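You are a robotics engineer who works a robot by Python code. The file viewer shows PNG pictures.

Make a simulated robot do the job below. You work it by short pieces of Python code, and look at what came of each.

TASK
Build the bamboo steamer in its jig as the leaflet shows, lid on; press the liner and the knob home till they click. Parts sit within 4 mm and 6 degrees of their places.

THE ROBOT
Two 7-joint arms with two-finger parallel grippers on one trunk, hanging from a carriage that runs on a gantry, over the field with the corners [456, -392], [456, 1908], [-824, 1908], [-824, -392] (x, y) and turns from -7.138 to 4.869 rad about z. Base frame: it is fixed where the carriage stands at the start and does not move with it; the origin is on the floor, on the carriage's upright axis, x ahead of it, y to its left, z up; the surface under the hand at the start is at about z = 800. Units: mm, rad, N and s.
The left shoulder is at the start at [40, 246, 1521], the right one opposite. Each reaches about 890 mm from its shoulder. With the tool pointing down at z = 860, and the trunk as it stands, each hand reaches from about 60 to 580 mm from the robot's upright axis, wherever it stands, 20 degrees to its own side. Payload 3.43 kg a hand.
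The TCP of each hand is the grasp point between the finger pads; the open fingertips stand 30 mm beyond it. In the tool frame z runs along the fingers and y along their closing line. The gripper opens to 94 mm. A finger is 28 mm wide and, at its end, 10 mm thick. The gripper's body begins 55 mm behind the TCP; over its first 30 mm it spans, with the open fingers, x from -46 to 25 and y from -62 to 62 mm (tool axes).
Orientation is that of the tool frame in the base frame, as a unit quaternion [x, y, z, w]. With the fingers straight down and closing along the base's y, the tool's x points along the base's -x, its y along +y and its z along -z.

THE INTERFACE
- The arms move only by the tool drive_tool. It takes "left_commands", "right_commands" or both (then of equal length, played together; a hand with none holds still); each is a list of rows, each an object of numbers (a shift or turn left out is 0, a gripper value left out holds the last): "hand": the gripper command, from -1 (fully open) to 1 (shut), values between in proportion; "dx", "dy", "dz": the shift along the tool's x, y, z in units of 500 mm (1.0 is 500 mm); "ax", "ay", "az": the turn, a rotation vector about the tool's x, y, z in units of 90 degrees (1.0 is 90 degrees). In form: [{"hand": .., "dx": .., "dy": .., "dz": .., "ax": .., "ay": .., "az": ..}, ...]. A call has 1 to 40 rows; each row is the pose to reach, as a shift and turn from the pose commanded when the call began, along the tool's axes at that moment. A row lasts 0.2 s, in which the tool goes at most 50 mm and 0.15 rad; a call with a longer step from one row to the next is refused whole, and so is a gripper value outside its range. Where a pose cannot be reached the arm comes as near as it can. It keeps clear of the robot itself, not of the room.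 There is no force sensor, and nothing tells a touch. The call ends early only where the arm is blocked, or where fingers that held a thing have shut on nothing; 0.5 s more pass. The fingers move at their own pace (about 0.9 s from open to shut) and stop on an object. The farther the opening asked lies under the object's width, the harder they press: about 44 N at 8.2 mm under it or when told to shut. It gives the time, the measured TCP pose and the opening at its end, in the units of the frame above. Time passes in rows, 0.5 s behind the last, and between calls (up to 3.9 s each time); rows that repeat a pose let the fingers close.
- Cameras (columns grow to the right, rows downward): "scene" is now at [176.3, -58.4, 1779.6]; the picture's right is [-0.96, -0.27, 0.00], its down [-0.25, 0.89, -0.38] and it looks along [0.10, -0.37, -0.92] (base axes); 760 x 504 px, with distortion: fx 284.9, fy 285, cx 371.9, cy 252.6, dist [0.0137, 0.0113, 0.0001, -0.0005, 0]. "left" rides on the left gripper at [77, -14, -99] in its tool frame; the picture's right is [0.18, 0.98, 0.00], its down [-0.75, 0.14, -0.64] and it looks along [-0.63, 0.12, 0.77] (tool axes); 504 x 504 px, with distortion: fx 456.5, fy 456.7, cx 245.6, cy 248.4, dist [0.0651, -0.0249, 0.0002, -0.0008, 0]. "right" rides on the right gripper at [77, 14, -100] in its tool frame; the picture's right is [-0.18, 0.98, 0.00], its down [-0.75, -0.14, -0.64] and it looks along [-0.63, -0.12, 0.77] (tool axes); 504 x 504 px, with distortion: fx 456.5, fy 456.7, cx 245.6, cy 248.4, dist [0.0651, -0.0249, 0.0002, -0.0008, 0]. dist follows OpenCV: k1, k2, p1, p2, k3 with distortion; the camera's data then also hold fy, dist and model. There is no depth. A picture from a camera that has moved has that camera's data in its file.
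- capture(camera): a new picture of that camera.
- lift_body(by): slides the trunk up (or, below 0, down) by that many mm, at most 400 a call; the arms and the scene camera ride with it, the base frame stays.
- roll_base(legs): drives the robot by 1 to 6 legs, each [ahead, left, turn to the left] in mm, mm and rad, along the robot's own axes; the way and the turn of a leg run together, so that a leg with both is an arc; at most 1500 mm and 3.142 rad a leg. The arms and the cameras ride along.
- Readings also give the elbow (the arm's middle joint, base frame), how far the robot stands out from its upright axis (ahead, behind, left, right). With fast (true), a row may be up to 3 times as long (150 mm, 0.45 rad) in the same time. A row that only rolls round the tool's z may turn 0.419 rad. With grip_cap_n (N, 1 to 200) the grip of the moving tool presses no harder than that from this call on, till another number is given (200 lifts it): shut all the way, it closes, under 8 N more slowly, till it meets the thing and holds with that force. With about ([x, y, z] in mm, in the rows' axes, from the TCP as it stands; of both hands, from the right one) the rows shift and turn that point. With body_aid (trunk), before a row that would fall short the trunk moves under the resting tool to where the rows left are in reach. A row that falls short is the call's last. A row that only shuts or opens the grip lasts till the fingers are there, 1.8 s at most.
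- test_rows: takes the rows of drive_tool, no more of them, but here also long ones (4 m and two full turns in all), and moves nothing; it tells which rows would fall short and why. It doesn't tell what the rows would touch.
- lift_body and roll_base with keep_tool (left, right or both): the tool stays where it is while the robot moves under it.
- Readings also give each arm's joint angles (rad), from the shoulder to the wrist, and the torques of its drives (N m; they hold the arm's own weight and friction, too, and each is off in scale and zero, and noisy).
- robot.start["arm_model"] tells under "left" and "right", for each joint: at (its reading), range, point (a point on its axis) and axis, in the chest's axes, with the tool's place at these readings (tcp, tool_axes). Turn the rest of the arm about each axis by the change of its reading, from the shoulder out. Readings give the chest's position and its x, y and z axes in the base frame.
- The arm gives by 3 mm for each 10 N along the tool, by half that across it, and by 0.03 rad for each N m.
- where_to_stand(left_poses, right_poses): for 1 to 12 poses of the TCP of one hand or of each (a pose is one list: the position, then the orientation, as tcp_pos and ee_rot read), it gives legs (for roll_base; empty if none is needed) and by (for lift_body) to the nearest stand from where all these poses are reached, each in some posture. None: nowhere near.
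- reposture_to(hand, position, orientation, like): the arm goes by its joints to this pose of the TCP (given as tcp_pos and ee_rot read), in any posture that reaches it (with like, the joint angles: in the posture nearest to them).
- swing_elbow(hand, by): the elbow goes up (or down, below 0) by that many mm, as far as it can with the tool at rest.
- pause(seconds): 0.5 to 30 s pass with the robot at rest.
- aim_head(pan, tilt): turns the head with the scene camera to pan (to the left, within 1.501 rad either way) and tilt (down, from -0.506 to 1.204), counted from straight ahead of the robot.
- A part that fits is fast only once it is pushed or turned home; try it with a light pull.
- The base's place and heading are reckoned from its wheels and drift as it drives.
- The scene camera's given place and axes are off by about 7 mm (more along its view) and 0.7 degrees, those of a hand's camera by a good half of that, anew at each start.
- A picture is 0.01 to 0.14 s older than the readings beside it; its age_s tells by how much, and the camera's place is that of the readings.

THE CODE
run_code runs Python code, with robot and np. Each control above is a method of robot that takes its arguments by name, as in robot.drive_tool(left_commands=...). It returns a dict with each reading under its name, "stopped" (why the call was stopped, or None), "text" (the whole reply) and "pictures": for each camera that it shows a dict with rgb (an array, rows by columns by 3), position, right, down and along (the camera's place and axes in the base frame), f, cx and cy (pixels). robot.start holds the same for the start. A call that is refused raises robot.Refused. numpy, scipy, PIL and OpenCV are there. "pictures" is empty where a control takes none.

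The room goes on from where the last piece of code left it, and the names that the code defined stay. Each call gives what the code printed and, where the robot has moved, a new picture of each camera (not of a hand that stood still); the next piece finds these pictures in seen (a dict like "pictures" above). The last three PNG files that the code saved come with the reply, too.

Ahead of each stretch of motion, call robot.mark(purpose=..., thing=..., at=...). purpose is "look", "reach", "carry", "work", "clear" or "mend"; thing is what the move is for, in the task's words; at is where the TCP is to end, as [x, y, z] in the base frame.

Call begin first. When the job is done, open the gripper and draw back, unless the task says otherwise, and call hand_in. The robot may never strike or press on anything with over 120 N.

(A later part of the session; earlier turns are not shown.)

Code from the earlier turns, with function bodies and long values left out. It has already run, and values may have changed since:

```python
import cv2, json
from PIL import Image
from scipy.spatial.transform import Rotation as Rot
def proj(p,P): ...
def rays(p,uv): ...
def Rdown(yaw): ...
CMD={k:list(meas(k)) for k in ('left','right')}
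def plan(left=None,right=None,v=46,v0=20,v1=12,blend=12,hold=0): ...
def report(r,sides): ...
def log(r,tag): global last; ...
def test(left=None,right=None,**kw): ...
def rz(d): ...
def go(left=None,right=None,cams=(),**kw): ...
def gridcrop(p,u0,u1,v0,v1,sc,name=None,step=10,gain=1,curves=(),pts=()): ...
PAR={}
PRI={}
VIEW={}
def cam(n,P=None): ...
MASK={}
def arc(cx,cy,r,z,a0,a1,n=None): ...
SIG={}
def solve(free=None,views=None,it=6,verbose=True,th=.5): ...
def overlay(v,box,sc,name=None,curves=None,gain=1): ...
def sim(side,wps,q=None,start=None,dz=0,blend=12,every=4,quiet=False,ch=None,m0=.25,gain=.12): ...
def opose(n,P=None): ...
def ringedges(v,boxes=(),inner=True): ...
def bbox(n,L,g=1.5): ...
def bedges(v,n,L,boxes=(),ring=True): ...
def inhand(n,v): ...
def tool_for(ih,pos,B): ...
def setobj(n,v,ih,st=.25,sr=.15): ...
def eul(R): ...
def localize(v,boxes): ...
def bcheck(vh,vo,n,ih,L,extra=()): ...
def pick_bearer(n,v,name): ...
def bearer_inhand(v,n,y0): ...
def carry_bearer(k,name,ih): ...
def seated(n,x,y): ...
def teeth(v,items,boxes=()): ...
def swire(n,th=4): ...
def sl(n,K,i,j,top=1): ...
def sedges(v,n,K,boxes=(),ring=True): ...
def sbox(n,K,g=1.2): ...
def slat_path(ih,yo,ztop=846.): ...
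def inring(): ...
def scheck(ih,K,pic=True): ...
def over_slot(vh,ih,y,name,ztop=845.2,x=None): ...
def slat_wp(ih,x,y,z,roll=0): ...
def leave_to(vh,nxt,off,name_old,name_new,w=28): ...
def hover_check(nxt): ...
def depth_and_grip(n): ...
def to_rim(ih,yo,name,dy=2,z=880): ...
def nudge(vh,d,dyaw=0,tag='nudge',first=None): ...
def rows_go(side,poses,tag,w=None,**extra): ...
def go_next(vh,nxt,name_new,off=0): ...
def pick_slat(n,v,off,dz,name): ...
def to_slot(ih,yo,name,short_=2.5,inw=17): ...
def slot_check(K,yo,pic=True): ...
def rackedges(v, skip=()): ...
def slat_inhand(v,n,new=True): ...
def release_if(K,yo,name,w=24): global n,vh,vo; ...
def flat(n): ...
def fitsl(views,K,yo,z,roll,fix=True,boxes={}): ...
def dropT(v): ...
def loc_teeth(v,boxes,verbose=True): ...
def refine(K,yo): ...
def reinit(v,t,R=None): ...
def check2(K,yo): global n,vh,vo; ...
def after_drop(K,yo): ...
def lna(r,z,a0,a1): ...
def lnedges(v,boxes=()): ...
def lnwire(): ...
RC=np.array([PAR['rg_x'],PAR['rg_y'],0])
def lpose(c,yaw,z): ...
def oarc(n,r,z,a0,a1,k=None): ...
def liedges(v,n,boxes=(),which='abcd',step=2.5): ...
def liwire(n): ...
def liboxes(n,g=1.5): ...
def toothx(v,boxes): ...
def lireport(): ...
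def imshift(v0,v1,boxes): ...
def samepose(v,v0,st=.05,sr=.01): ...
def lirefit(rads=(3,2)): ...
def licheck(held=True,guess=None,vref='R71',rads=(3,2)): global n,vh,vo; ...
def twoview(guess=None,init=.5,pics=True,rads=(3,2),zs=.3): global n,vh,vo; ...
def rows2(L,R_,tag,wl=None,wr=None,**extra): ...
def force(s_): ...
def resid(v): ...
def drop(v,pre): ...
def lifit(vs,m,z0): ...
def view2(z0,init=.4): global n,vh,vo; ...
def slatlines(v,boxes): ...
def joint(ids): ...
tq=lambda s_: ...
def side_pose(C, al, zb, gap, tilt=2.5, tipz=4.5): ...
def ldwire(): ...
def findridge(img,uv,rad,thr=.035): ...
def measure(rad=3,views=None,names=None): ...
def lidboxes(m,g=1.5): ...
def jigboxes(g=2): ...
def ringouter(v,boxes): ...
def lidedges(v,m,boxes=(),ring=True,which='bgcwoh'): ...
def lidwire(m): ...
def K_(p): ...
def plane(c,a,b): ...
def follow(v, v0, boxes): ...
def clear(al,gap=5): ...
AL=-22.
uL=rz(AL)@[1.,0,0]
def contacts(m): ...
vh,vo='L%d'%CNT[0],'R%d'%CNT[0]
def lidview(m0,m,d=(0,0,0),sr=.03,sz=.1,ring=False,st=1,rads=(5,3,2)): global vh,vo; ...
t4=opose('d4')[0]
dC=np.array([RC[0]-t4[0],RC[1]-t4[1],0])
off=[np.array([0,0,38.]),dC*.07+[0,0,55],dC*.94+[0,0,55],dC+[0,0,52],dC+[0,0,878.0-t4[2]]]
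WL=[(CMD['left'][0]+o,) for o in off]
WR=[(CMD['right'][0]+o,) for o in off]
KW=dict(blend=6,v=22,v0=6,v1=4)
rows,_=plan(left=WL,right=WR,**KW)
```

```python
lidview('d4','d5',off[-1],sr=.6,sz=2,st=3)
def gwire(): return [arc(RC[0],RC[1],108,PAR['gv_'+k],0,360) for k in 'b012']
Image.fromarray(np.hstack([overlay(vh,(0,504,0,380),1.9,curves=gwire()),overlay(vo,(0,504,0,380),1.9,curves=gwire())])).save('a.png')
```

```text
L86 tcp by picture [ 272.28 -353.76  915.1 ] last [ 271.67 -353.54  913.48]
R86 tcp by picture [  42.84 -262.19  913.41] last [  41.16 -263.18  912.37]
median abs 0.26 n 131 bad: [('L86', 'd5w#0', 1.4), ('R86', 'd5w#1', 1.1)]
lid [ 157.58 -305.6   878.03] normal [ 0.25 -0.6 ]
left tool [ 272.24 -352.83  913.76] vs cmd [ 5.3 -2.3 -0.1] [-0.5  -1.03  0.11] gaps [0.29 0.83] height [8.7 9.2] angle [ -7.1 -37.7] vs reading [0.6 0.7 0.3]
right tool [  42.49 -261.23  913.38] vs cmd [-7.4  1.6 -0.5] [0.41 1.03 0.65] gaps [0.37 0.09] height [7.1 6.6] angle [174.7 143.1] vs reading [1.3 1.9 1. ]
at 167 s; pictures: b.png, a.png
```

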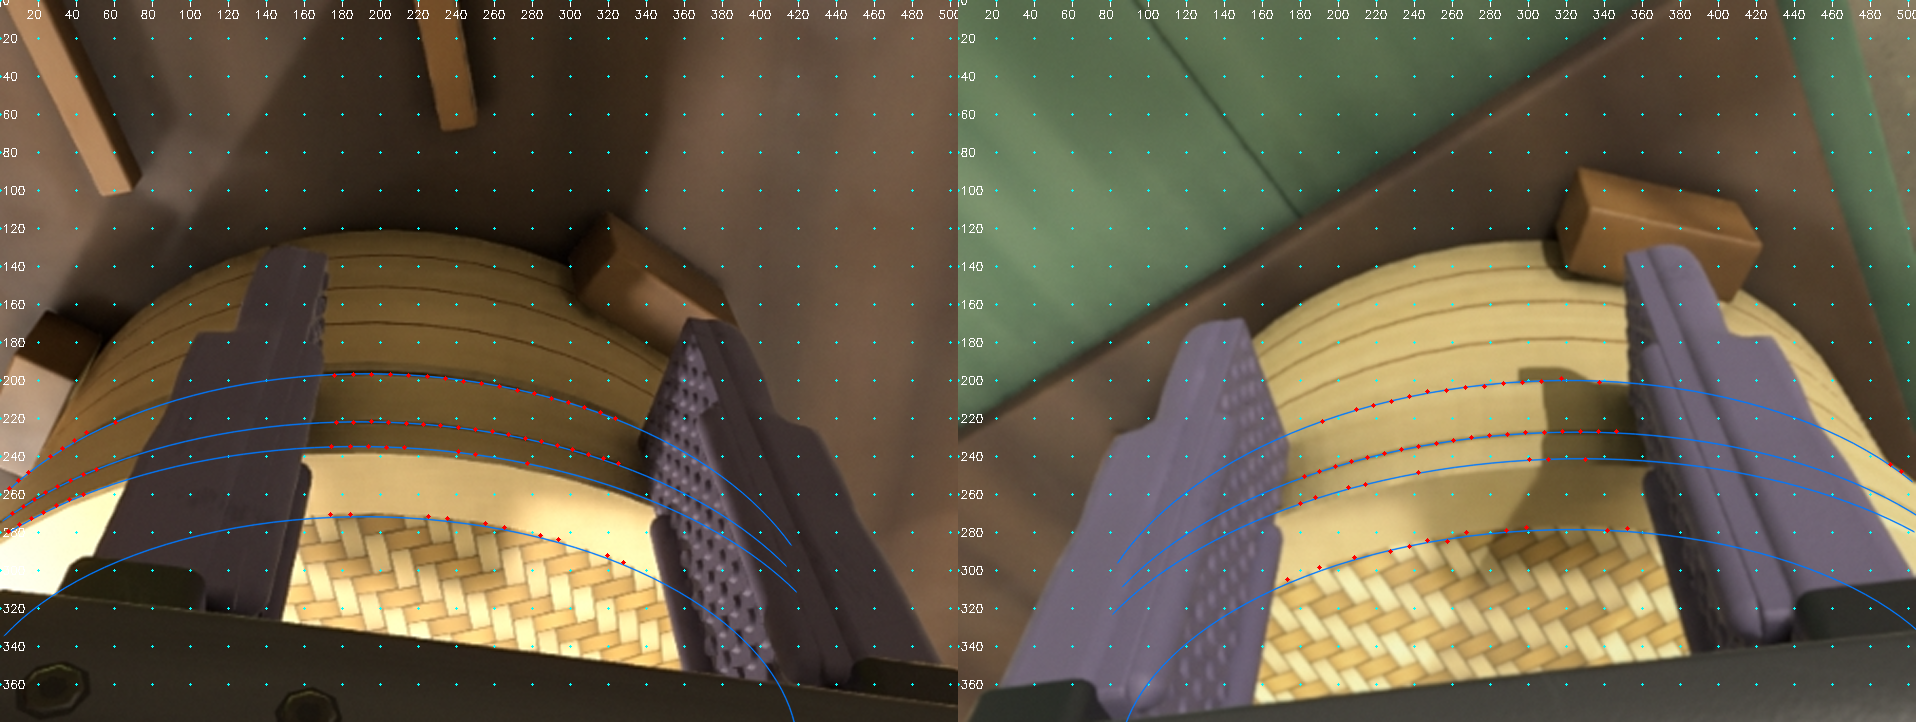

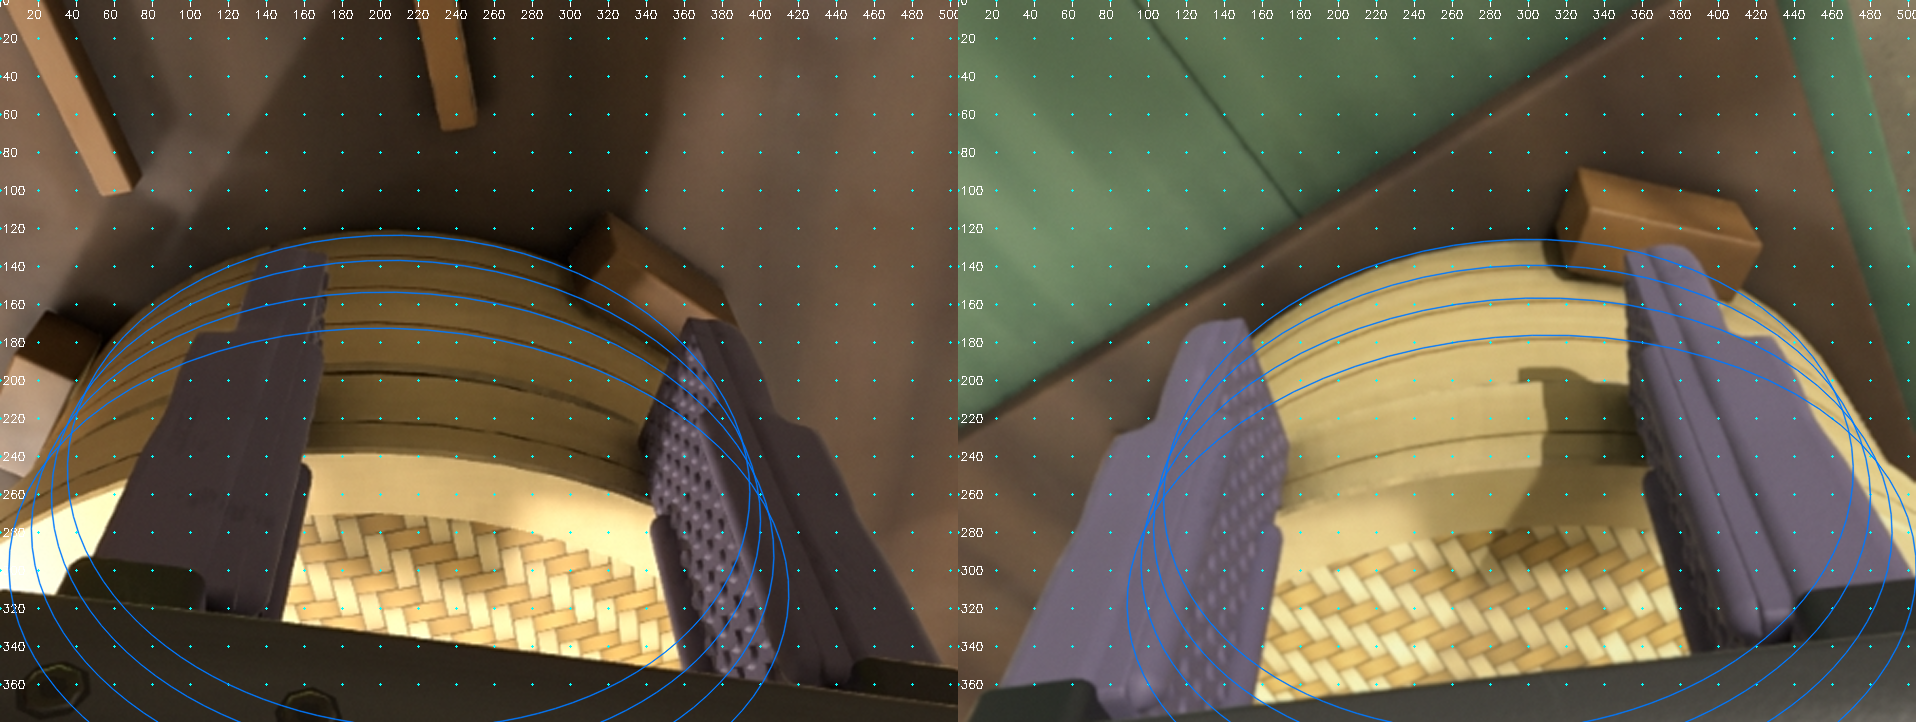

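```python
def lidring(m,rads=(5,3,2),pic=True):
    for v in (vh,vo):
        ringouter(v,lidboxes(m))
        for a in 'xyz': PRI[v+'_t'+a]=(0,1.6)
    PRI[m+'_tx']=(PAR[m+'_tx'],4);PRI[m+'_ty']=(PAR[m+'_ty'],4)
    for rad in rads: measure(rad,[vh,vo],['G']);solve(free=[m+'_',vh+'_',vo+'_'],views=[vh,vo],verbose=rad==2,th=.7)
    t,R=opose(m);print('lid offset',(t-RC).round(2),'normal',np.degrees(R[:2,2]).round(2),'sig',[float(round(SIG[m+'_'+a],2)) for a in ('tx','ty','tz','rx','ry')]);contacts(m)
    if pic: Image.fromarray(np.hstack([overlay(vh,(0,504,80,340),1.9,gain=1.3),overlay(vo,(0,504,80,340),1.9)])).save('b.png')
lidring('d5')
for v in (vh,vo): resid(v)
```

```text
median abs 0.16 n 301 bad: [('L86', 'd5w#0', 1.2), ('R86', 'd5w#1', 1.3)]
lid offset [ -1.79   0.13 877.79] normal [ 0.02 -0.54] sig [0.32, 0.46, 0.21, 0.34, 0.25]
left tool [ 271.2  -354.07  914.44] vs cmd [ 4.3 -3.5  0.5] [-0.49 -1.01  0.13] gaps [0.58 1.12] height [9.1 9.7] angle [ -7.1 -37.7] vs reading [-0.5 -0.5  1. ]
right tool [  41.39 -262.68  912.19] vs cmd [-8.5  0.2 -1.7] [0.4  0.99 0.65] gaps [ 0.09 -0.29] height [6.6 6.1] angle [174.8 143.1] vs reading [ 0.2  0.5 -0.2]
d5b#0 25 0.4; d5GRV#0 26 0.0; d5c#0 15 -0.1; d5w#0 10 -1.2; GRV0#1 17 -0.1; GRV1#0 25 -0.0; GRV2#0 24 0.1; Gb#0 27 0.0; 
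d5b#0 16 0.3; d5GRV#0 19 -0.0; d5c#0 8 -0.0; d5w#1 12 -1.2; GRV0#1 19 -0.1; GRV1#0 20 0.1; GRV2#0 18 0.1; Gb#1 20 -0.4;
at 167 s; pictures: b.png
```

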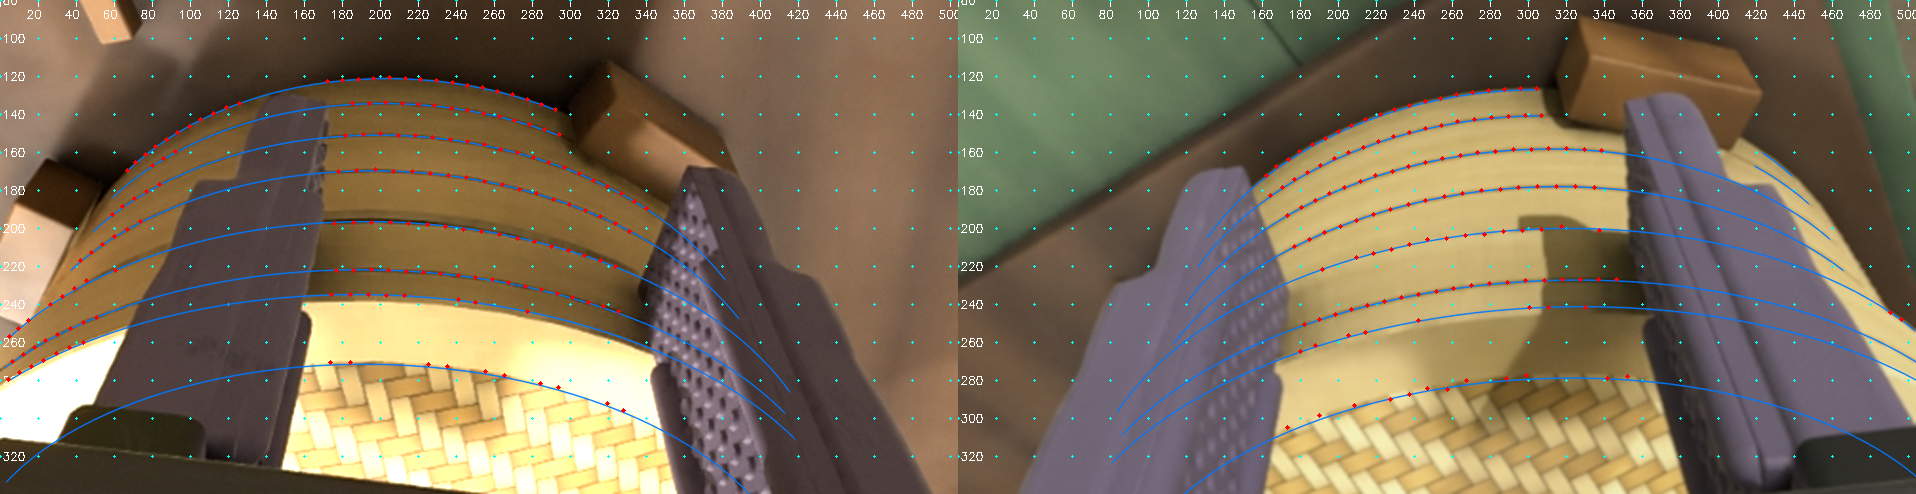

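```python
def both_by(offs,tag):
    pl,Rl=CMD['left'];pr,Rr_=CMD['right']
    return rows2([(pl+np.array(o),Rl) for o in offs],[(pr+np.array(o),Rr_) for o in offs],tag)
TAU0={s_:tq(s_) for s_ in ('left','right')}
r=both_by([(1.5,0,-4),(1.5,0,-8),(1.5,0,-12.5)],'lid on mouth');print(force('left'),force('right'))
```

```text
left tcp [ 272.2 -354.5  901.5] err [ 3.7 -3.9  0.1] rot err deg [-0.31 -0.92  0.1 ] w 60.2 
   q [0.103, 0.576, -0.934, 1.716, -1.021, -1.049, 0.03] tau [2.91, -6.02, -0.3, 8.85, -0.49, 2.54, -0.03] elbow [540.4, -209.7, 1225.3]
right tcp [  43.8 -264.5  901.6] err [-7.6 -1.6  0.2] rot err deg [0.53 0.88 0.69] w 61.7 
   q [0.834, 0.379, -2.124, 1.805, -0.81, -0.84, 1.616] tau [11.42, -7.17, 9.46, 6.41, 2.97, -0.57, 0.41] elbow [-218.3, -367.2, 1289.6]
t 167.8 chest [134.8, -107.9, 1519.3] stopped None
LOG 94 lid on mouth []
[-0.31  0.16  1.44] [ 1.69  0.78 -4.84]
at 168 s; pictures: scene, right, left
```

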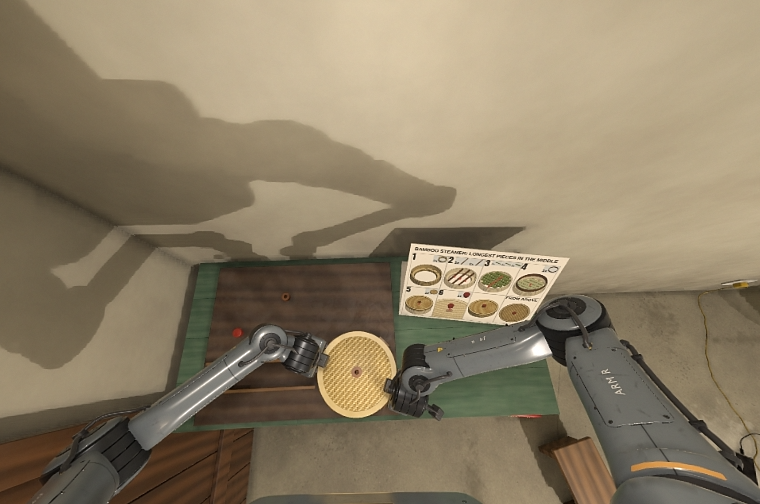

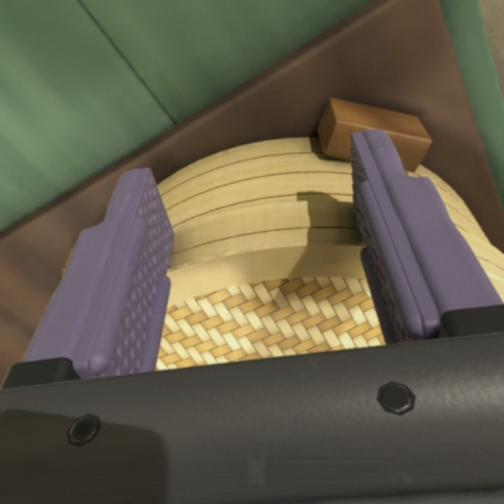

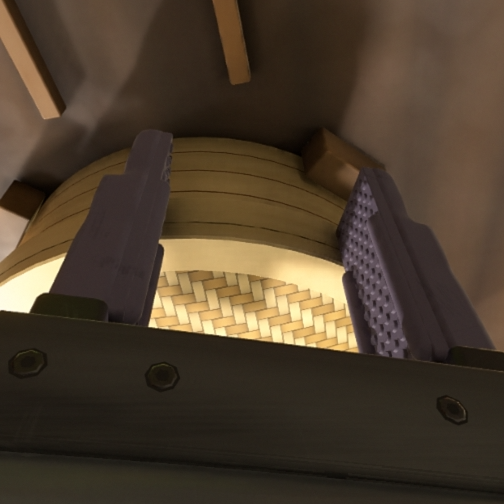

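```python
OFF={'left':np.array([-.4,-.4,.6]),'right':np.array([.2,.5,0])}
lidview('d5','d6',(1.5,0,-12.5),sr=1.5,sz=2,st=3);lidring('d6')
```

```text
L87 tcp by picture [ 273.15 -353.69  900.86] last [ 272.18 -353.84  900.59]
R87 tcp by picture [  42.82 -263.04  901.39] last [  43.57 -263.23  900.5 ]
median abs 0.33 n 122 bad: [('L87', 'd6w#0', 1.2), ('R87', 'd6b#0', 1.0), ('R87', 'd6w#1', 0.9)]
lid [ 157.51 -306.56  865.72] normal [ 0.41 -1.06]
left tool [ 272.47 -354.12  901.25] vs cmd [ 4.  -3.6 -0.1] [-0.32 -1.01  0.13] gaps [0.58 1.19] height [9.  9.8] angle [ -7.1 -37.8] vs reading [ 0.3 -0.3  0.7]
right tool [  43.16 -262.76  900.73] vs cmd [-8.3  0.1 -0.7] [0.57 0.94 0.73] gaps [-0.44 -0.71] height [6.3 5.6] angle [174.9 142.9] vs reading [-0.4  0.5  0.2]
median abs 0.16 n 254 bad: [('L87', 'd6w#0', 0.9), ('R87', 'd6w#1', 1.0)]
lid offset [ -0.64  -0.12 864.76] normal [ 0.04 -1.08] sig [0.37, 0.53, 0.21, 0.38, 0.29]
left tool [ 272.57 -354.74  901.37] vs cmd [ 4.1 -4.2 -0. ] [-0.31 -1.    0.14] gaps [0.85 1.48] height [ 9.4 10.3] angle [ -7.2 -37.8] vs reading [ 0.4 -0.9  0.8]
right tool [  42.4  -263.47  899.6 ] vs cmd [-9.  -0.6 -1.8] [0.55 0.91 0.73] gaps [ 0.13 -0.38] height [6.8 6. ] angle [175.  143.3] vs reading [-1.2 -0.2 -0.9]
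at 168 s; pictures: b.png
```

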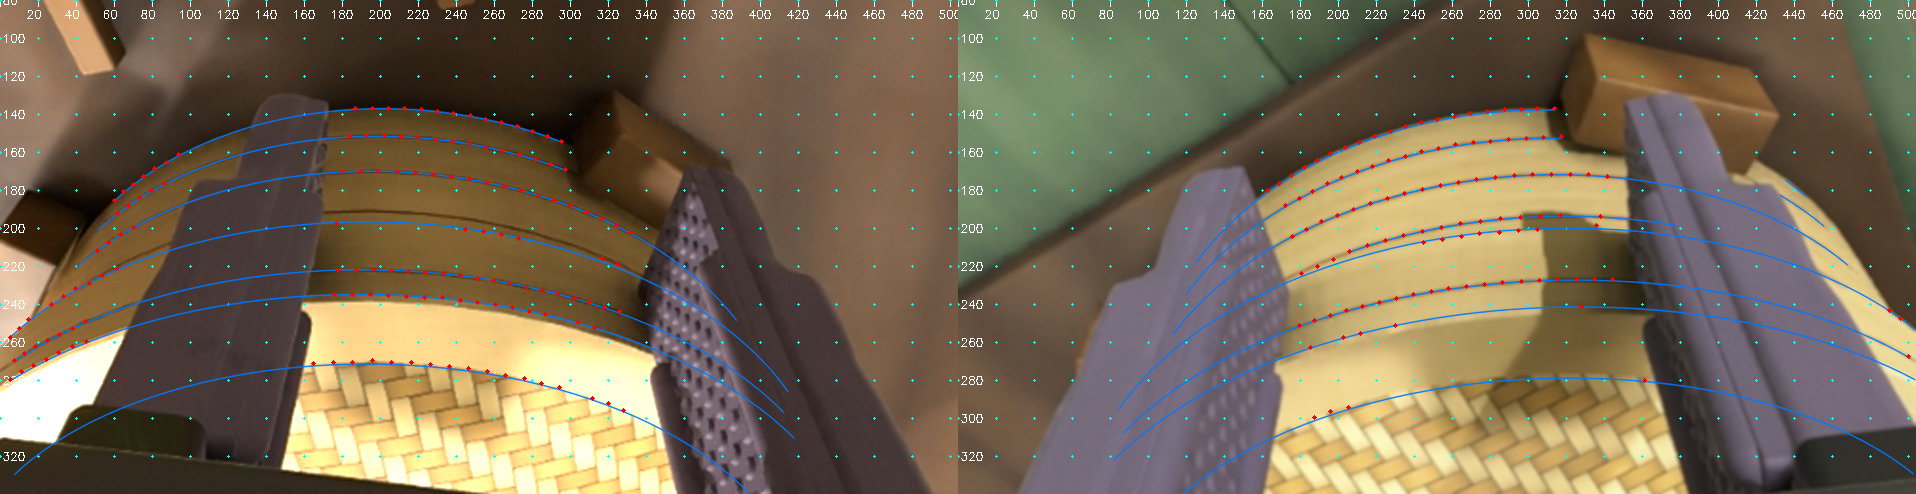

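```python
TAU0={s_:tq(s_) for s_ in ('left','right')};V0=(vh,vo)
r=both_by([(.2,0,-3),(.2,0,-7),(.2,0,-10.5),(.2,0,-12.5)],'lid down');print(force('left'),force('right'))
```

```text
left tcp [ 272.5 -353.1  891.7] err [ 3.8 -2.5  2.8] rot err deg [-0.4  -0.79  0.1 ] w 59.9 
   q [0.108, 0.581, -0.96, 1.689, -0.951, -1.03, -0.017] tau [2.17, -4.26, -0.33, 7.31, -0.6, 2.58, -0.07] elbow [545.8, -209.3, 1228.1]
right tcp [  43.9 -263.4  889.6] err [-7.7 -0.5  0.7] rot err deg [0.48 0.66 0.8 ] w 61.3 
   q [0.822, 0.374, -2.138, 1.77, -0.761, -0.831, 1.576] tau [11.2, -6.68, 8.84, 5.47, 3.17, -0.31, 0.47] elbow [-216.9, -365.0, 1288.0]
t 168.9 chest [134.6, -108.1, 1519.6] stopped None
LOG 95 lid down []
[ 0.69  0.07 -4.18] [ 1.23  0.41 -5.63]
at 169 s; pictures: scene, right, left
```

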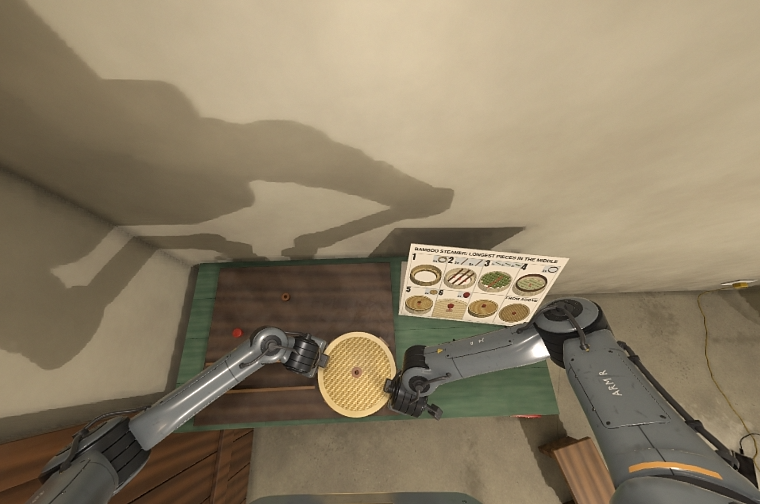

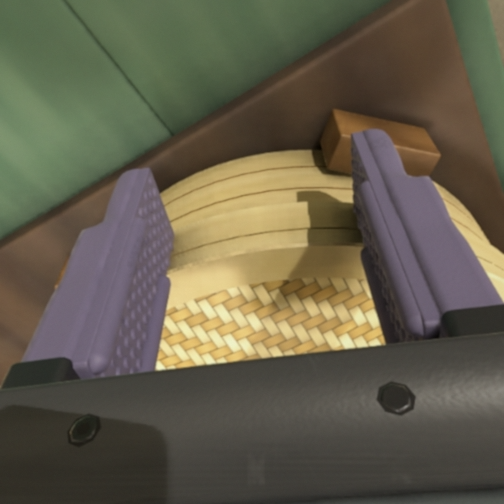

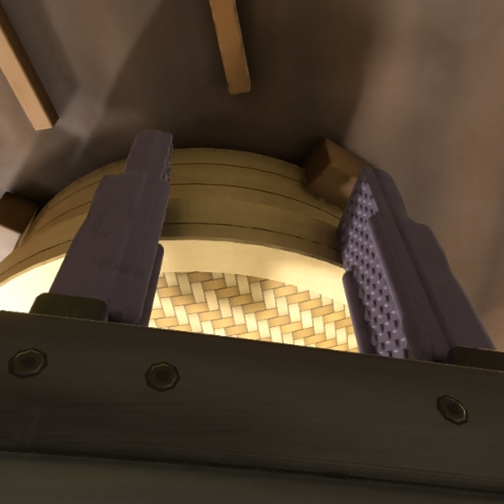

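```python
lidview('d6','d7',(.2,0,-11.5),sr=1.,sz=2,st=3);lidring('d7');print('lid in the pictures moved by',imshift(V0[0],vh,[(170,330,275,330)]),imshift(V0[1],vo,[(190,360,290,345)]))
```

```text
L88 tcp by picture [ 273.06 -355.09  892.19] last [ 272.73 -353.71  890.82]
R88 tcp by picture [  42.81 -262.24  889.86] last [  43.3  -262.87  889.11]
median abs 0.32 n 137 bad: [('L88', 'd7w#0', 1.0), ('R88', 'd7w#1', 1.1)]
lid [ 157.99 -306.29  855.17] normal [-0.15 -0.77]
left tool [ 273.13 -354.34  891.76] vs cmd [ 4.5 -3.8  2.9] [-0.4  -0.84  0.09] gaps [0.82 1.62] height [8.9 9.7] angle [ -7.4 -37.9] vs reading [ 0.4 -0.6  0.9]
right tool [  42.63 -262.41  889.17] vs cmd [-9.   0.5  0.3] [0.59 0.72 0.71] gaps [ 0.36 -0.07] height [6.4 5.9] angle [174.8 143.3] vs reading [-0.7  0.5  0.1]
median abs 0.19 n 247 bad: [('L88', 'd7w#0', 1.0), ('R88', 'd7w#1', 1.1)]
lid offset [ -0.28   0.22 854.97] normal [-0.24 -0.78] sig [0.37, 0.55, 0.18, 0.4, 0.28]
left tool [ 272.95 -354.7   891.79] vs cmd [ 4.3 -4.1  2.9] [-0.4  -0.82  0.11] gaps [0.86 1.65] height [8.9 9.8] angle [ -7.4 -37.9] vs reading [ 0.2 -1.   1. ]
right tool [  42.15 -263.    888.97] vs cmd [-9.5 -0.1  0.1] [0.57 0.69 0.72] gaps [ 0.56 -0.  ] height [6.6 6. ] angle [174.9 143.5] vs reading [-1.1 -0.1 -0.1]
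lid in the pictures moved by [[-0.6600000262260437, 1.0, 1.0]] [[0.18000000715255737, 1.2899999618530273, 0.9700000286102295]]
at 169 s; pictures: b.png
```

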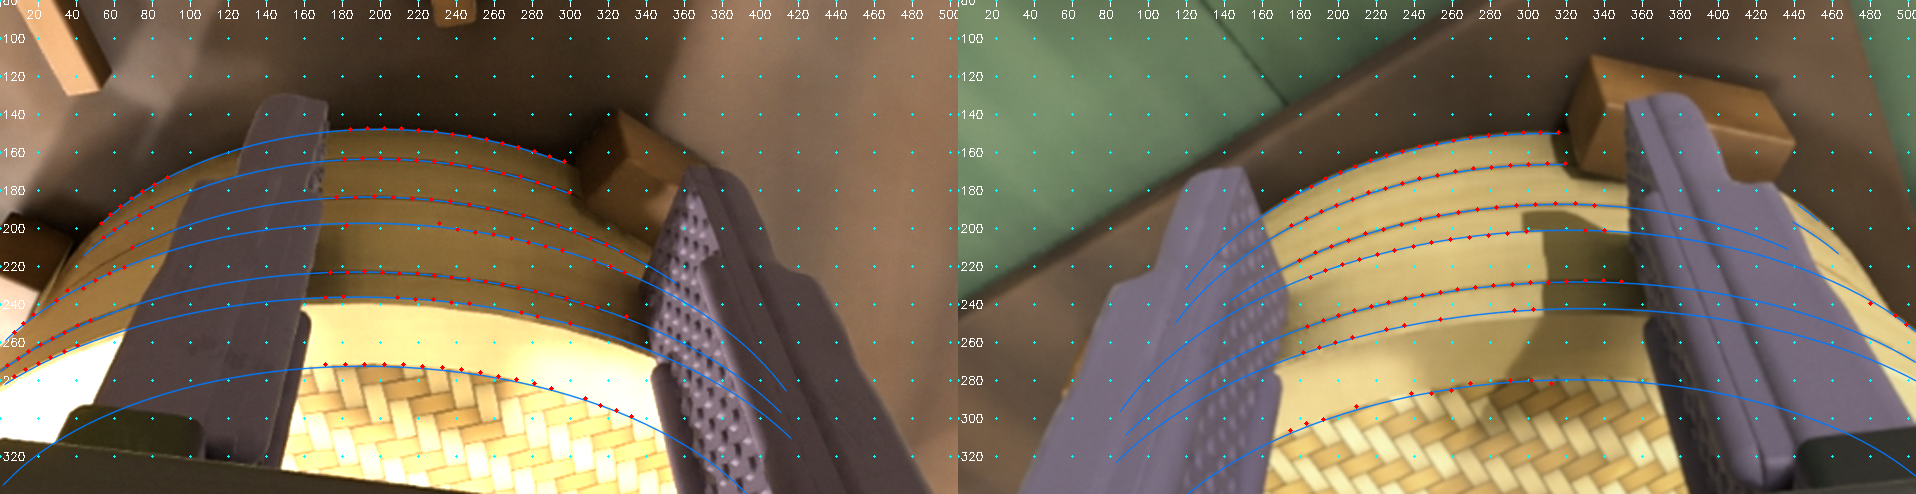

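```python
Kg=np.array([[540.,-437,845]]);KV=[]
for v,V in VIEW.items():
    c=cam(v);d=(Kg-c['position'])@c['along'];uv=proj(c,Kg)[0]
    if d[0]>0 and uv.min()>5 and uv.max()<499:
        x,y=uv.round().astype(int);im=V['p']['rgb'][max(y-40,0):y+40,max(x-40,0):x+40].astype(int);red=((im[...,0]>2.2*im[...,1])&(im[...,0]>80)&(im[...,1]<1.5*im[...,2]+10)).sum()
        if red>30: print(v,uv.round(),c['position'].round(),red);KV.append((v,uv))
ims=[]
for v,uv in KV[:4]:
    x,y=np.clip(uv.round().astype(int),40,464);ims.append(gridcrop(cam(v),x-40,x+40,y-40,y+40,6,step=20,gain=1.3))
Image.fromarray(np.hstack(ims)).save('a.png')
```

```text
L4 [420. 342.] [ 348. -124. 1114.] 410
L5 [156. 306.] [ 576. -144. 1115.] 844
R0 [255. 314.] [ 172. -376. 1180.] 548
at 169 s; pictures: a.png
```

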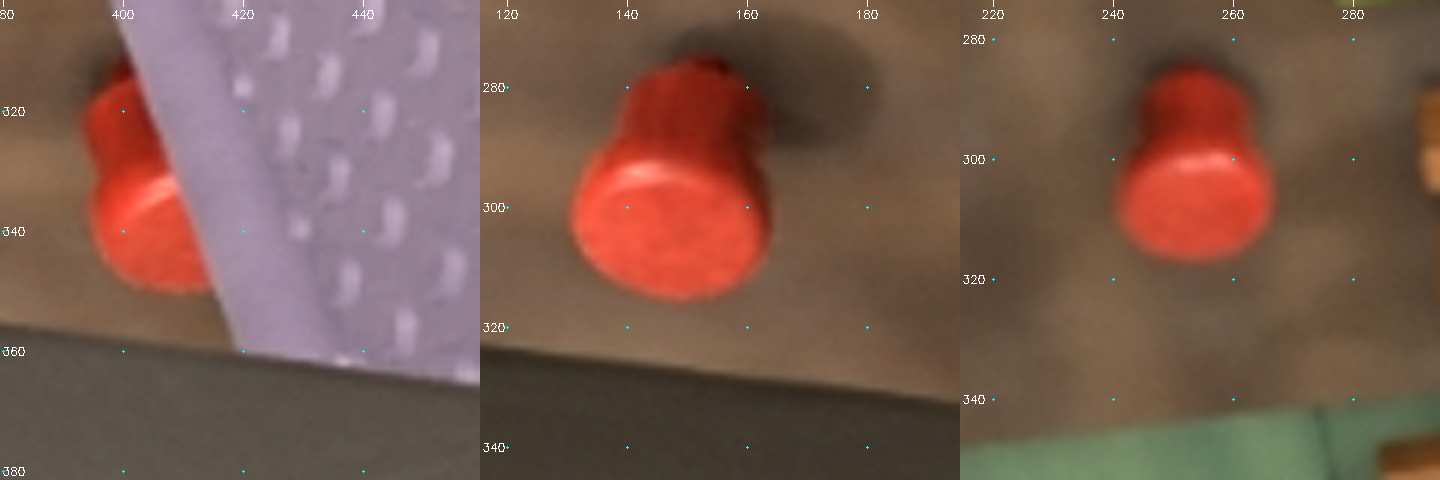

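```python
from scipy.optimize import least_squares
from scipy.spatial import ConvexHull
def tri(obs):
    A=np.zeros((3,3));b=np.zeros(3)
    for v,uv in obs: c=cam(v);d=rays(c,np.array([uv],float))[0];d/=np.linalg.norm(d);M=np.eye(3)-np.outer(d,d);A+=M;b+=M@c['position']
    return np.linalg.solve(A,b)
KT=tri([('L5',(147,305)),('R0',(254,309.5))]);print(KT,proj(cam('L4'),KT[None]))
def redness(v):
    im=VIEW[v]['img'];return (im[...,0]-im[...,1])/(im[...,0]+im[...,1]+6)
def redcontour(v,uv,rad=45,thr=.42,excl=True):
    m=redness(v);x,y=np.round(uv).astype(int);x0,y0=max(x-rad,0),max(y-rad,0);sub=cv2.resize(m[y0:y+rad,x0:x+rad],None,fx=6,fy=6,interpolation=cv2.INTER_CUBIC)
    cs,_=cv2.findContours((sub>thr).astype(np.uint8),cv2.RETR_EXTERNAL,cv2.CHAIN_APPROX_NONE);c=max(cs,key=cv2.contourArea)[::7,0];P_=(c+.5)/6-.5+[x0,y0]
    if excl:
        M_=VIEW[v].get('mask',MASK[VIEW[v]['side']]);ii=np.clip(P_.round().astype(int),0,503);P_=P_[M_[ii[:,1],ii[:,0]]==0]
    return P_
def kprof(s): rp,hp,rs,h1,rh,h2,h3,rt,ht=s;return [[(rp-.8,0),(rp,.8),(rp,hp)],[(rs-.5,hp),(rs,hp+.5),(rs,h1)],[(rs,h1),(rh,h2),(rh,h3),(rt,ht)]]
def khulls(c,t,R,s):
    out=[]
    for part in kprof(s):
        X=np.vstack([arc(0,0,r,z,0,352.5,48) for r,z in part]);uv=proj(c,t+X@R.T);out.append((ConvexHull(uv),uv))
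    return out
def kres(c,t,R,s,P_): return np.min([(P_@h.equations[:,:2].T+h.equations[:,2]).max(1) for h,_ in khulls(c,t,R,s)],0)
def kdraw(v,t,R,s,P_,rad=45,sc=6,extra=()):
    c=cam(v);x,y=np.clip(proj(c,(t+R@[0,0,20])[None])[0].round().astype(int),rad,504-rad);im=cv2.resize(np.clip(c['rgb'][y-rad:y+rad,x-rad:x+rad]*1.2,0,255).astype(np.uint8),None,fx=sc,fy=sc,interpolation=cv2.INTER_CUBIC);f=lambda q:((q-[x-rad,y-rad]+.5)*sc-.5).round().astype(np.int32)
    for h,uv in khulls(c,t,R,s): cv2.polylines(im,[f(uv[h.vertices])],True,(0,140,255),1,cv2.LINE_AA)
    for X in extra: cv2.polylines(im,[f(proj(c,X))],False,(0,255,255),1,cv2.LINE_AA)
    for q in f(P_): cv2.circle(im,tuple(int(a) for a in q),1,(0,255,0),-1)
    return im
KC={v:redcontour(v,uv) for v,uv in KV};S0_=np.array([4.5,10,10,28,13.3,32,37,11,40.])
def fr(x): return np.concatenate([kres(cam(v),np.r_[x[:2],809.7],np.eye(3),x[2:],KC[v]) for v in KC]+[(x[2:]-S0_)/np.array([.4,3,1,4,1,4,4,1,4])])
sol=least_squares(fr,np.r_[KT[:2],S0_],loss='soft_l1',f_scale=.4,diff_step=1e-4);print(sol.x.round(1),np.median(abs(sol.fun)));KP=np.r_[sol.x[:2],809.7];KS=sol.x[2:]
Image.fromarray(np.hstack([kdraw(v,KP,np.eye(3),KS,KC[v],30,9) for v in KC])).save('a.png')
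```

```text
[ 532.76 -437.07  845.07] [[412.32 341.49]]
[ 532.6 -437.5    3.5    9.3    9.4   28.    12.7   28.2   32.3   11.    34.3] 0.2594297151805449
at 169 s; pictures: a.png
```

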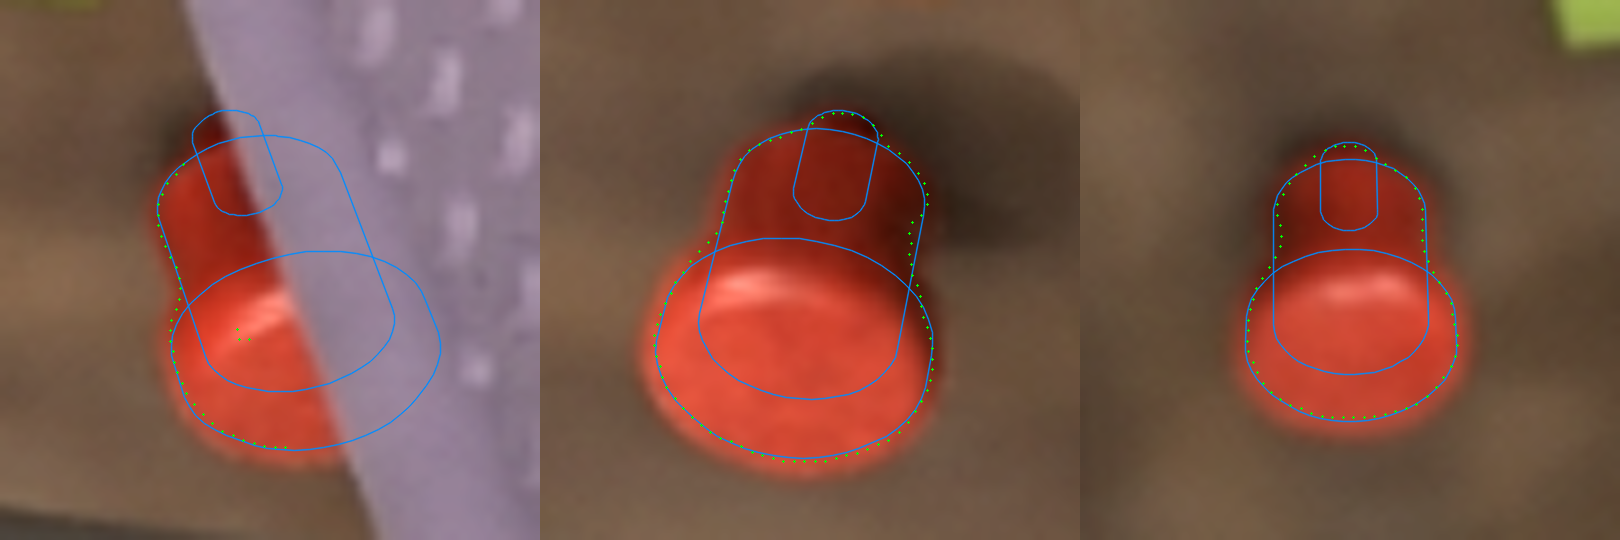

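```python
C7=opose('d7')[0];HUB=np.array([RC[0],RC[1],893.8])
rel=side_pose(RC,AL,854.5,6,tipz=6)
def tiltR(a,deg): u=rz(a)@[1.,0,0];return Rot.from_rotvec(np.cross([0,0,1.],u)*np.radians(deg)).as_matrix()@Rdown(a-90)
gk=np.array([KP[0],KP[1],860.])
for dz in (0,60):
    print('dz',dz)
    ql=sim('left',[(rel['left'][0]+uL*25+[0,0,8],),(gk+[-25,8,36],Rdown(-112)),(gk+[0,0,20],),(gk,)],start=(rel['left'][0]+[0,0,dz],rel['left'][1]),dz=dz,quiet=True)
    ql=sim('left',[(gk+[0,0,30],),([330,-368,950],),([HUB[0]+15,HUB[1]-5,958],),([HUB[0],HUB[1],949],)],q=ql,start=(gk,Rdown(-112)),dz=dz,every=4)
    qr=sim('right',[(rel['right'][0]-uL*6+[0,0,35],),(RC-uL*137+[0,0,955],tiltR(AL+180,26))],start=(rel['right'][0]+[0,0,dz],rel['right'][1]),dz=dz,quiet=True)
```

```text
dz 0
  worst margin 0.47 j5 err 0.0 smin 0.078 [ 0.17  0.9  -0.83  1.35 -0.84 -0.52 -0.43] elbow [ 628. -222. 1297.]
[ 533. -438.  860.] [ 0.17  0.9  -0.83  1.35 -0.84 -0.52 -0.43] margin 0.63 j5 elbow [ 628. -222. 1297.]
[ 487. -422.  904.] [ 0.13  0.94 -0.8   1.6  -0.95 -0.64 -0.23] margin 0.52 j5 elbow [ 639. -212. 1308.]
[ 414. -397.  925.] [ 0.12  0.88 -0.82  1.77 -1.06 -0.8  -0.04] margin 0.41 j5 elbow [ 624. -211. 1289.]
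[ 341. -372.  947.] [ 0.14  0.75 -0.86  1.87 -1.24 -0.96  0.21] margin 0.23 j5 elbow [ 591. -217. 1260.]
[ 266. -345.  953.] [ 0.21  0.58 -1.    1.87 -1.39 -1.08  0.47] margin 0.08 j5 elbow [ 541. -238. 1232.]
[ 190. -318.  957.] [ 0.35  0.4  -1.24  1.8  -1.5  -1.11  0.79] margin -0.03 j5 elbow [ 480. -279. 1219.]
[ 158. -307.  949.] [ 0.42  0.32 -1.36  1.73 -1.44 -1.1   0.85] margin 0.02 j5 elbow [ 452. -297. 1219.]
  worst margin -0.03 j5 err 0.1 smin 0.053 [ 0.42  0.32 -1.36  1.73 -1.44 -1.1   0.85] elbow [ 452. -297. 1219.]
  worst margin 0.18 j3 err 0.1 smin 0.063 [ 0.87  0.72 -2.38  2.08  0.2  -0.75  0.82] elbow [-326. -326. 1330.]
dz 60
  worst margin 0.60 j5 err 0.0 smin 0.078 [ 0.25  0.77 -0.97  1.08 -0.7  -0.42 -0.55] elbow [ 595. -243. 1331.]
[ 533. -438.  860.] [ 0.25  0.77 -0.97  1.08 -0.7  -0.42 -0.55] margin 0.77 j5 elbow [ 595. -243. 1331.]
[ 487. -422.  904.] [ 0.19  0.85 -0.94  1.38 -0.78 -0.57 -0.37] margin 0.69 j5 elbow [ 616. -225. 1345.]
[ 414. -397.  925.] [ 0.15  0.81 -0.95  1.57 -0.83 -0.75 -0.21] margin 0.64 j5 elbow [ 606. -218. 1334.]
[ 341. -372.  947.] [ 0.13  0.72 -0.96  1.69 -0.92 -0.92 -0.06] margin 0.55 j5 elbow [ 582. -215. 1313.]
[ 266. -345.  953.] [ 0.12  0.57 -1.    1.71 -0.96 -1.08  0.03] margin 0.50 j5 elbow [ 539. -212. 1285.]
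[ 190. -318.  957.] [ 0.11  0.41 -1.06  1.66 -0.95 -1.21  0.08] margin 0.51 j5 elbow [ 487. -208. 1261.]
[ 158. -307.  949.] [ 0.13  0.34 -1.14  1.6  -0.88 -1.23  0.07] margin 0.59 j5 elbow [ 463. -214. 1255.]
  worst margin 0.50 j5 err 0.0 smin 0.063 [ 0.13  0.34 -1.14  1.6  -0.88 -1.23  0.07] elbow [ 463. -214. 1255.]
  worst margin 0.17 j3 err 0.1 smin 0.082 [ 0.78  0.64 -2.36  1.87  0.24 -0.65  0.83] elbow [-303. -320. 1361.]
at 169 s; pictures: none, as the robot has not moved
```

```python
dz=85
WL=[(gk+[-14,4,40],Rdown(-112),46),(gk+[0,0,20],),(gk,)]
ql=sim('left',WL,start=(rel['left'][0]+[0,0,dz],rel['left'][1]),dz=dz,every=3,blend=6)
ql=sim('left',[(gk+[0,0,20],),([330,-368,950],),([HUB[0]+15,HUB[1]-5,958],),([HUB[0],HUB[1],949],)],q=ql,start=(gk,Rdown(-112)),dz=dz,every=3,blend=6)
qr=sim('right',[(RC-uL*137+[0,0,955],tiltR(AL+180,24))],start=(rel['right'][0]+[0,0,dz],rel['right'][1]),dz=dz,every=3)
S6=robot.capture(camera='scene')['pictures']['scene'];print(proj(S6,HUB[None]),proj(S6,np.array([[KP[0],KP[1],846]])))
cur=[np.array([[x,y,z] for y in np.linspace(-690,100,40)]) for x,z in ((742,800),(742,1330),(725,1330),(742,0))]
Image.fromarray(gridcrop(S6,0,400,200,504,3.5,step=50,curves=cur)).save('a.png')
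```

```text
[ 279. -356.  975.] [ 0.11  0.6  -0.95  1.69 -0.96 -1.   -0.03] margin 0.51 j5 elbow [ 548. -210. 1314.]
[ 334. -373.  958.] [ 0.12  0.69 -0.94  1.63 -0.88 -0.88 -0.13] margin 0.59 j5 elbow [ 574. -212. 1331.]
[ 388. -391.  941.] [ 0.14  0.75 -0.94  1.54 -0.82 -0.76 -0.24] margin 0.65 j5 elbow [ 592. -215. 1345.]
[ 443. -409.  924.] [ 0.16  0.79 -0.93  1.42 -0.77 -0.65 -0.34] margin 0.69 j5 elbow [ 602. -220. 1355.]
[ 498. -427.  906.] [ 0.2   0.81 -0.93  1.26 -0.74 -0.53 -0.45] margin 0.73 j5 elbow [ 604. -229. 1360.]
[ 533. -438.  867.] [ 0.26  0.72 -0.96  0.97 -0.67 -0.4  -0.61] margin 0.80 j5 elbow [ 580. -247. 1346.]
[ 533. -438.  860.] [ 0.26  0.7  -0.97  0.93 -0.65 -0.39 -0.63] margin 0.81 j5 elbow [ 574. -250. 1342.]
  worst margin 0.54 j5 err 0.0 smin 0.078 [ 0.26  0.7  -0.97  0.93 -0.65 -0.39 -0.63] elbow [ 574. -250. 1342.]
[ 533. -438.  860.] [ 0.26  0.7  -0.97  0.93 -0.65 -0.39 -0.63] margin 0.81 j5 elbow [ 574. -250. 1342.]
[ 497. -425.  892.] [ 0.2   0.77 -0.94  1.2  -0.7  -0.52 -0.49] margin 0.76 j5 elbow [ 596. -231. 1353.]
[ 442. -407.  911.] [ 0.15  0.77 -0.95  1.38 -0.73 -0.65 -0.38] margin 0.74 j5 elbow [ 596. -220. 1350.]
[ 388. -388.  930.] [ 0.13  0.74 -0.95  1.52 -0.77 -0.79 -0.27] margin 0.70 j5 elbow [ 587. -213. 1341.]
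[ 334. -369.  948.] [ 0.11  0.68 -0.96  1.61 -0.82 -0.92 -0.17] margin 0.65 j5 elbow [ 570. -208. 1328.]
[ 278. -349.  953.] [ 0.1   0.58 -1.    1.63 -0.82 -1.03 -0.13] margin 0.65 j5 elbow [ 541. -205. 1309.]
[ 221. -329.  956.] [ 0.09  0.47 -1.05  1.62 -0.78 -1.13 -0.1 ] margin 0.68 j5 elbow [ 506. -203. 1292.]
[ 166. -310.  954.] [ 0.11  0.35 -1.14  1.56 -0.71 -1.2  -0.1 ] margin 0.75 j2 elbow [ 468. -205. 1280.]
[ 158. -307.  949.] [ 0.12  0.33 -1.16  1.53 -0.68 -1.19 -0.1 ] margin 0.73 j2 elbow [ 462. -208. 1279.]
  worst margin 0.64 j5 err 0.0 smin 0.074 [ 0.12  0.33 -1.16  1.53 -0.68 -1.19 -0.1 ] elbow [ 462. -208. 1279.]
[  37. -258.  975.] [ 0.82  0.4  -2.16  1.8  -0.71 -0.85  1.56] margin 0.41 j3 elbow [-226. -363. 1373.]
[  34. -257.  965.] [ 0.86  0.47 -2.34  1.82 -0.21 -0.8   1.25] margin 0.23 j3 elbow [-254. -359. 1385.]
[  31. -256.  956.] [ 0.78  0.56 -2.39  1.78  0.19 -0.66  0.93] margin 0.18 j3 elbow [-281. -330. 1377.]
[  31. -256.  955.] [ 0.76  0.58 -2.37  1.78  0.2  -0.64  0.9 ] margin 0.20 j3 elbow [-286. -323. 1376.]
  worst margin 0.18 j3 err 0.1 smin 0.080 [ 0.76  0.58 -2.37  1.78  0.2  -0.64  0.9 ] elbow [-286. -323. 1376.]
[[361.76 371.58]] [[242.93 330.54]]
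at 169 s; pictures: a.png
```

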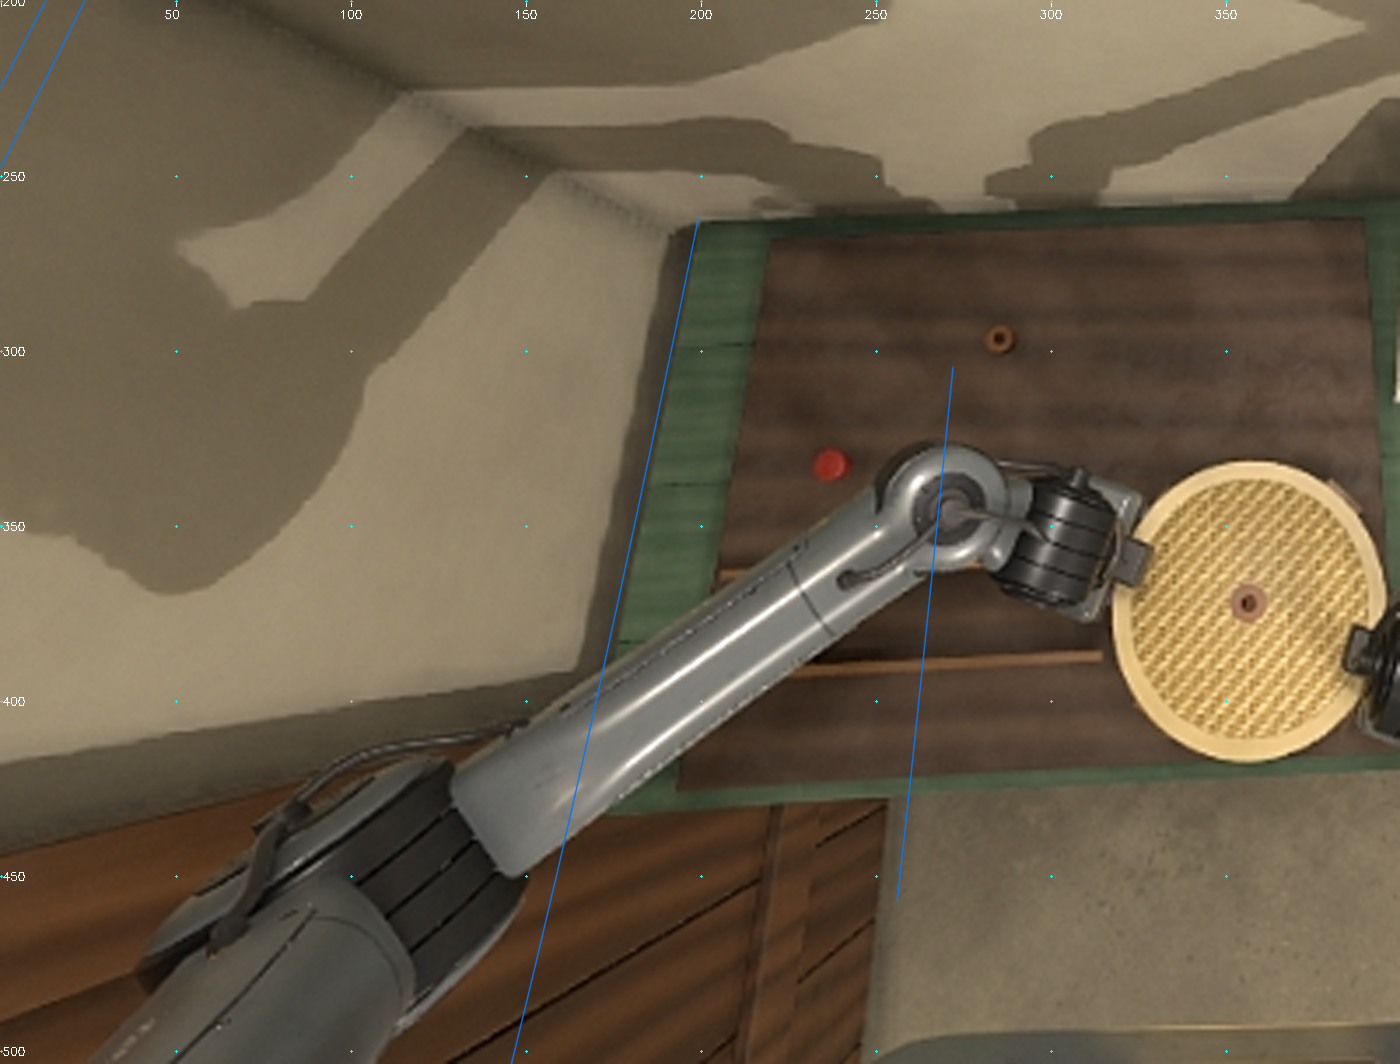

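```python
pl,Rl=CMD['left'];pr,Rr_=CMD['right']
robot.mark(purpose='clear',thing='the lid',at=(rel['left'][0]+[0,0,85]).tolist())
r=rows2([(pl+uL*a+[0,0,b],Rl) for a,b in ((4,.5),(9,1.5),(15,3))],[(pr-uL*a+[0,0,b],Rr_) for a,b in ((4,.5),(9,1.5),(15,3))],'let go of lid')
r=robot.lift_body(by=85)
for s_ in CMD: CMD[s_][0]=CMD[s_][0]+[0,0,85]
report(r,['left','right']);log(r,'trunk up')
```

```text
left tcp [ 282.3 -357.7  892.5] err [-0.3 -1.5  0.6] rot err deg [-0.03 -0.04 -0.26] w 59.6 
   q [0.11, 0.602, -0.944, 1.693, -0.97, -0.993, -0.023] tau [6.02, 3.18, 2.85, 4.65, -0.38, -0.09, -0.07] elbow [548.6, -213.1, 1229.1]
right tcp [  35.1 -258.8  892.7] err [-2.6 -1.5  0.8] rot err deg [ 0.09 -0.2   0.22] w 60.8 
   q [0.827, 0.408, -2.157, 1.803, -0.71, -0.846, 1.548] tau [9.16, -0.57, 2.72, 5.56, 0.05, -0.14, 0.28] elbow [-227.5, -361.7, 1291.0]
t 170.0 chest [134.7, -108.0, 1519.3] stopped None
LOG 96 let go of lid []
left tcp [ 281.1 -358.1  914.1] err [ -1.5  -1.9 -62.8] rot err deg [-0.03 -0.04 -0.15] w 59.6 
   q [0.099, 0.599, -0.93, 1.696, -0.972, -1.0, -0.028] tau [5.09, 3.69, 3.62, 4.83, -0.57, -0.15, -0.02] elbow [547.2, -212.0, 1251.3]
right tcp [  34.7 -258.7  914.6] err [ -3.   -1.4 -62.3] rot err deg [ 0.09 -0.2   0.22] w 60.8 
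   q [0.838, 0.401, -2.169, 1.805, -0.71, -0.841, 1.562] tau [9.38, -0.6, 3.45, 5.94, -0.01, -0.22, 0.25] elbow [-227.3, -365.4, 1310.2]
t 171.9 chest [134.1, -109.5, 1540.9] stopped the arm was blocked (the scanner: something stands in the trunk's way); the commanded pose is now the measured one
LOG 97 trunk up []
at 172 s; pictures: scene, right, left
```

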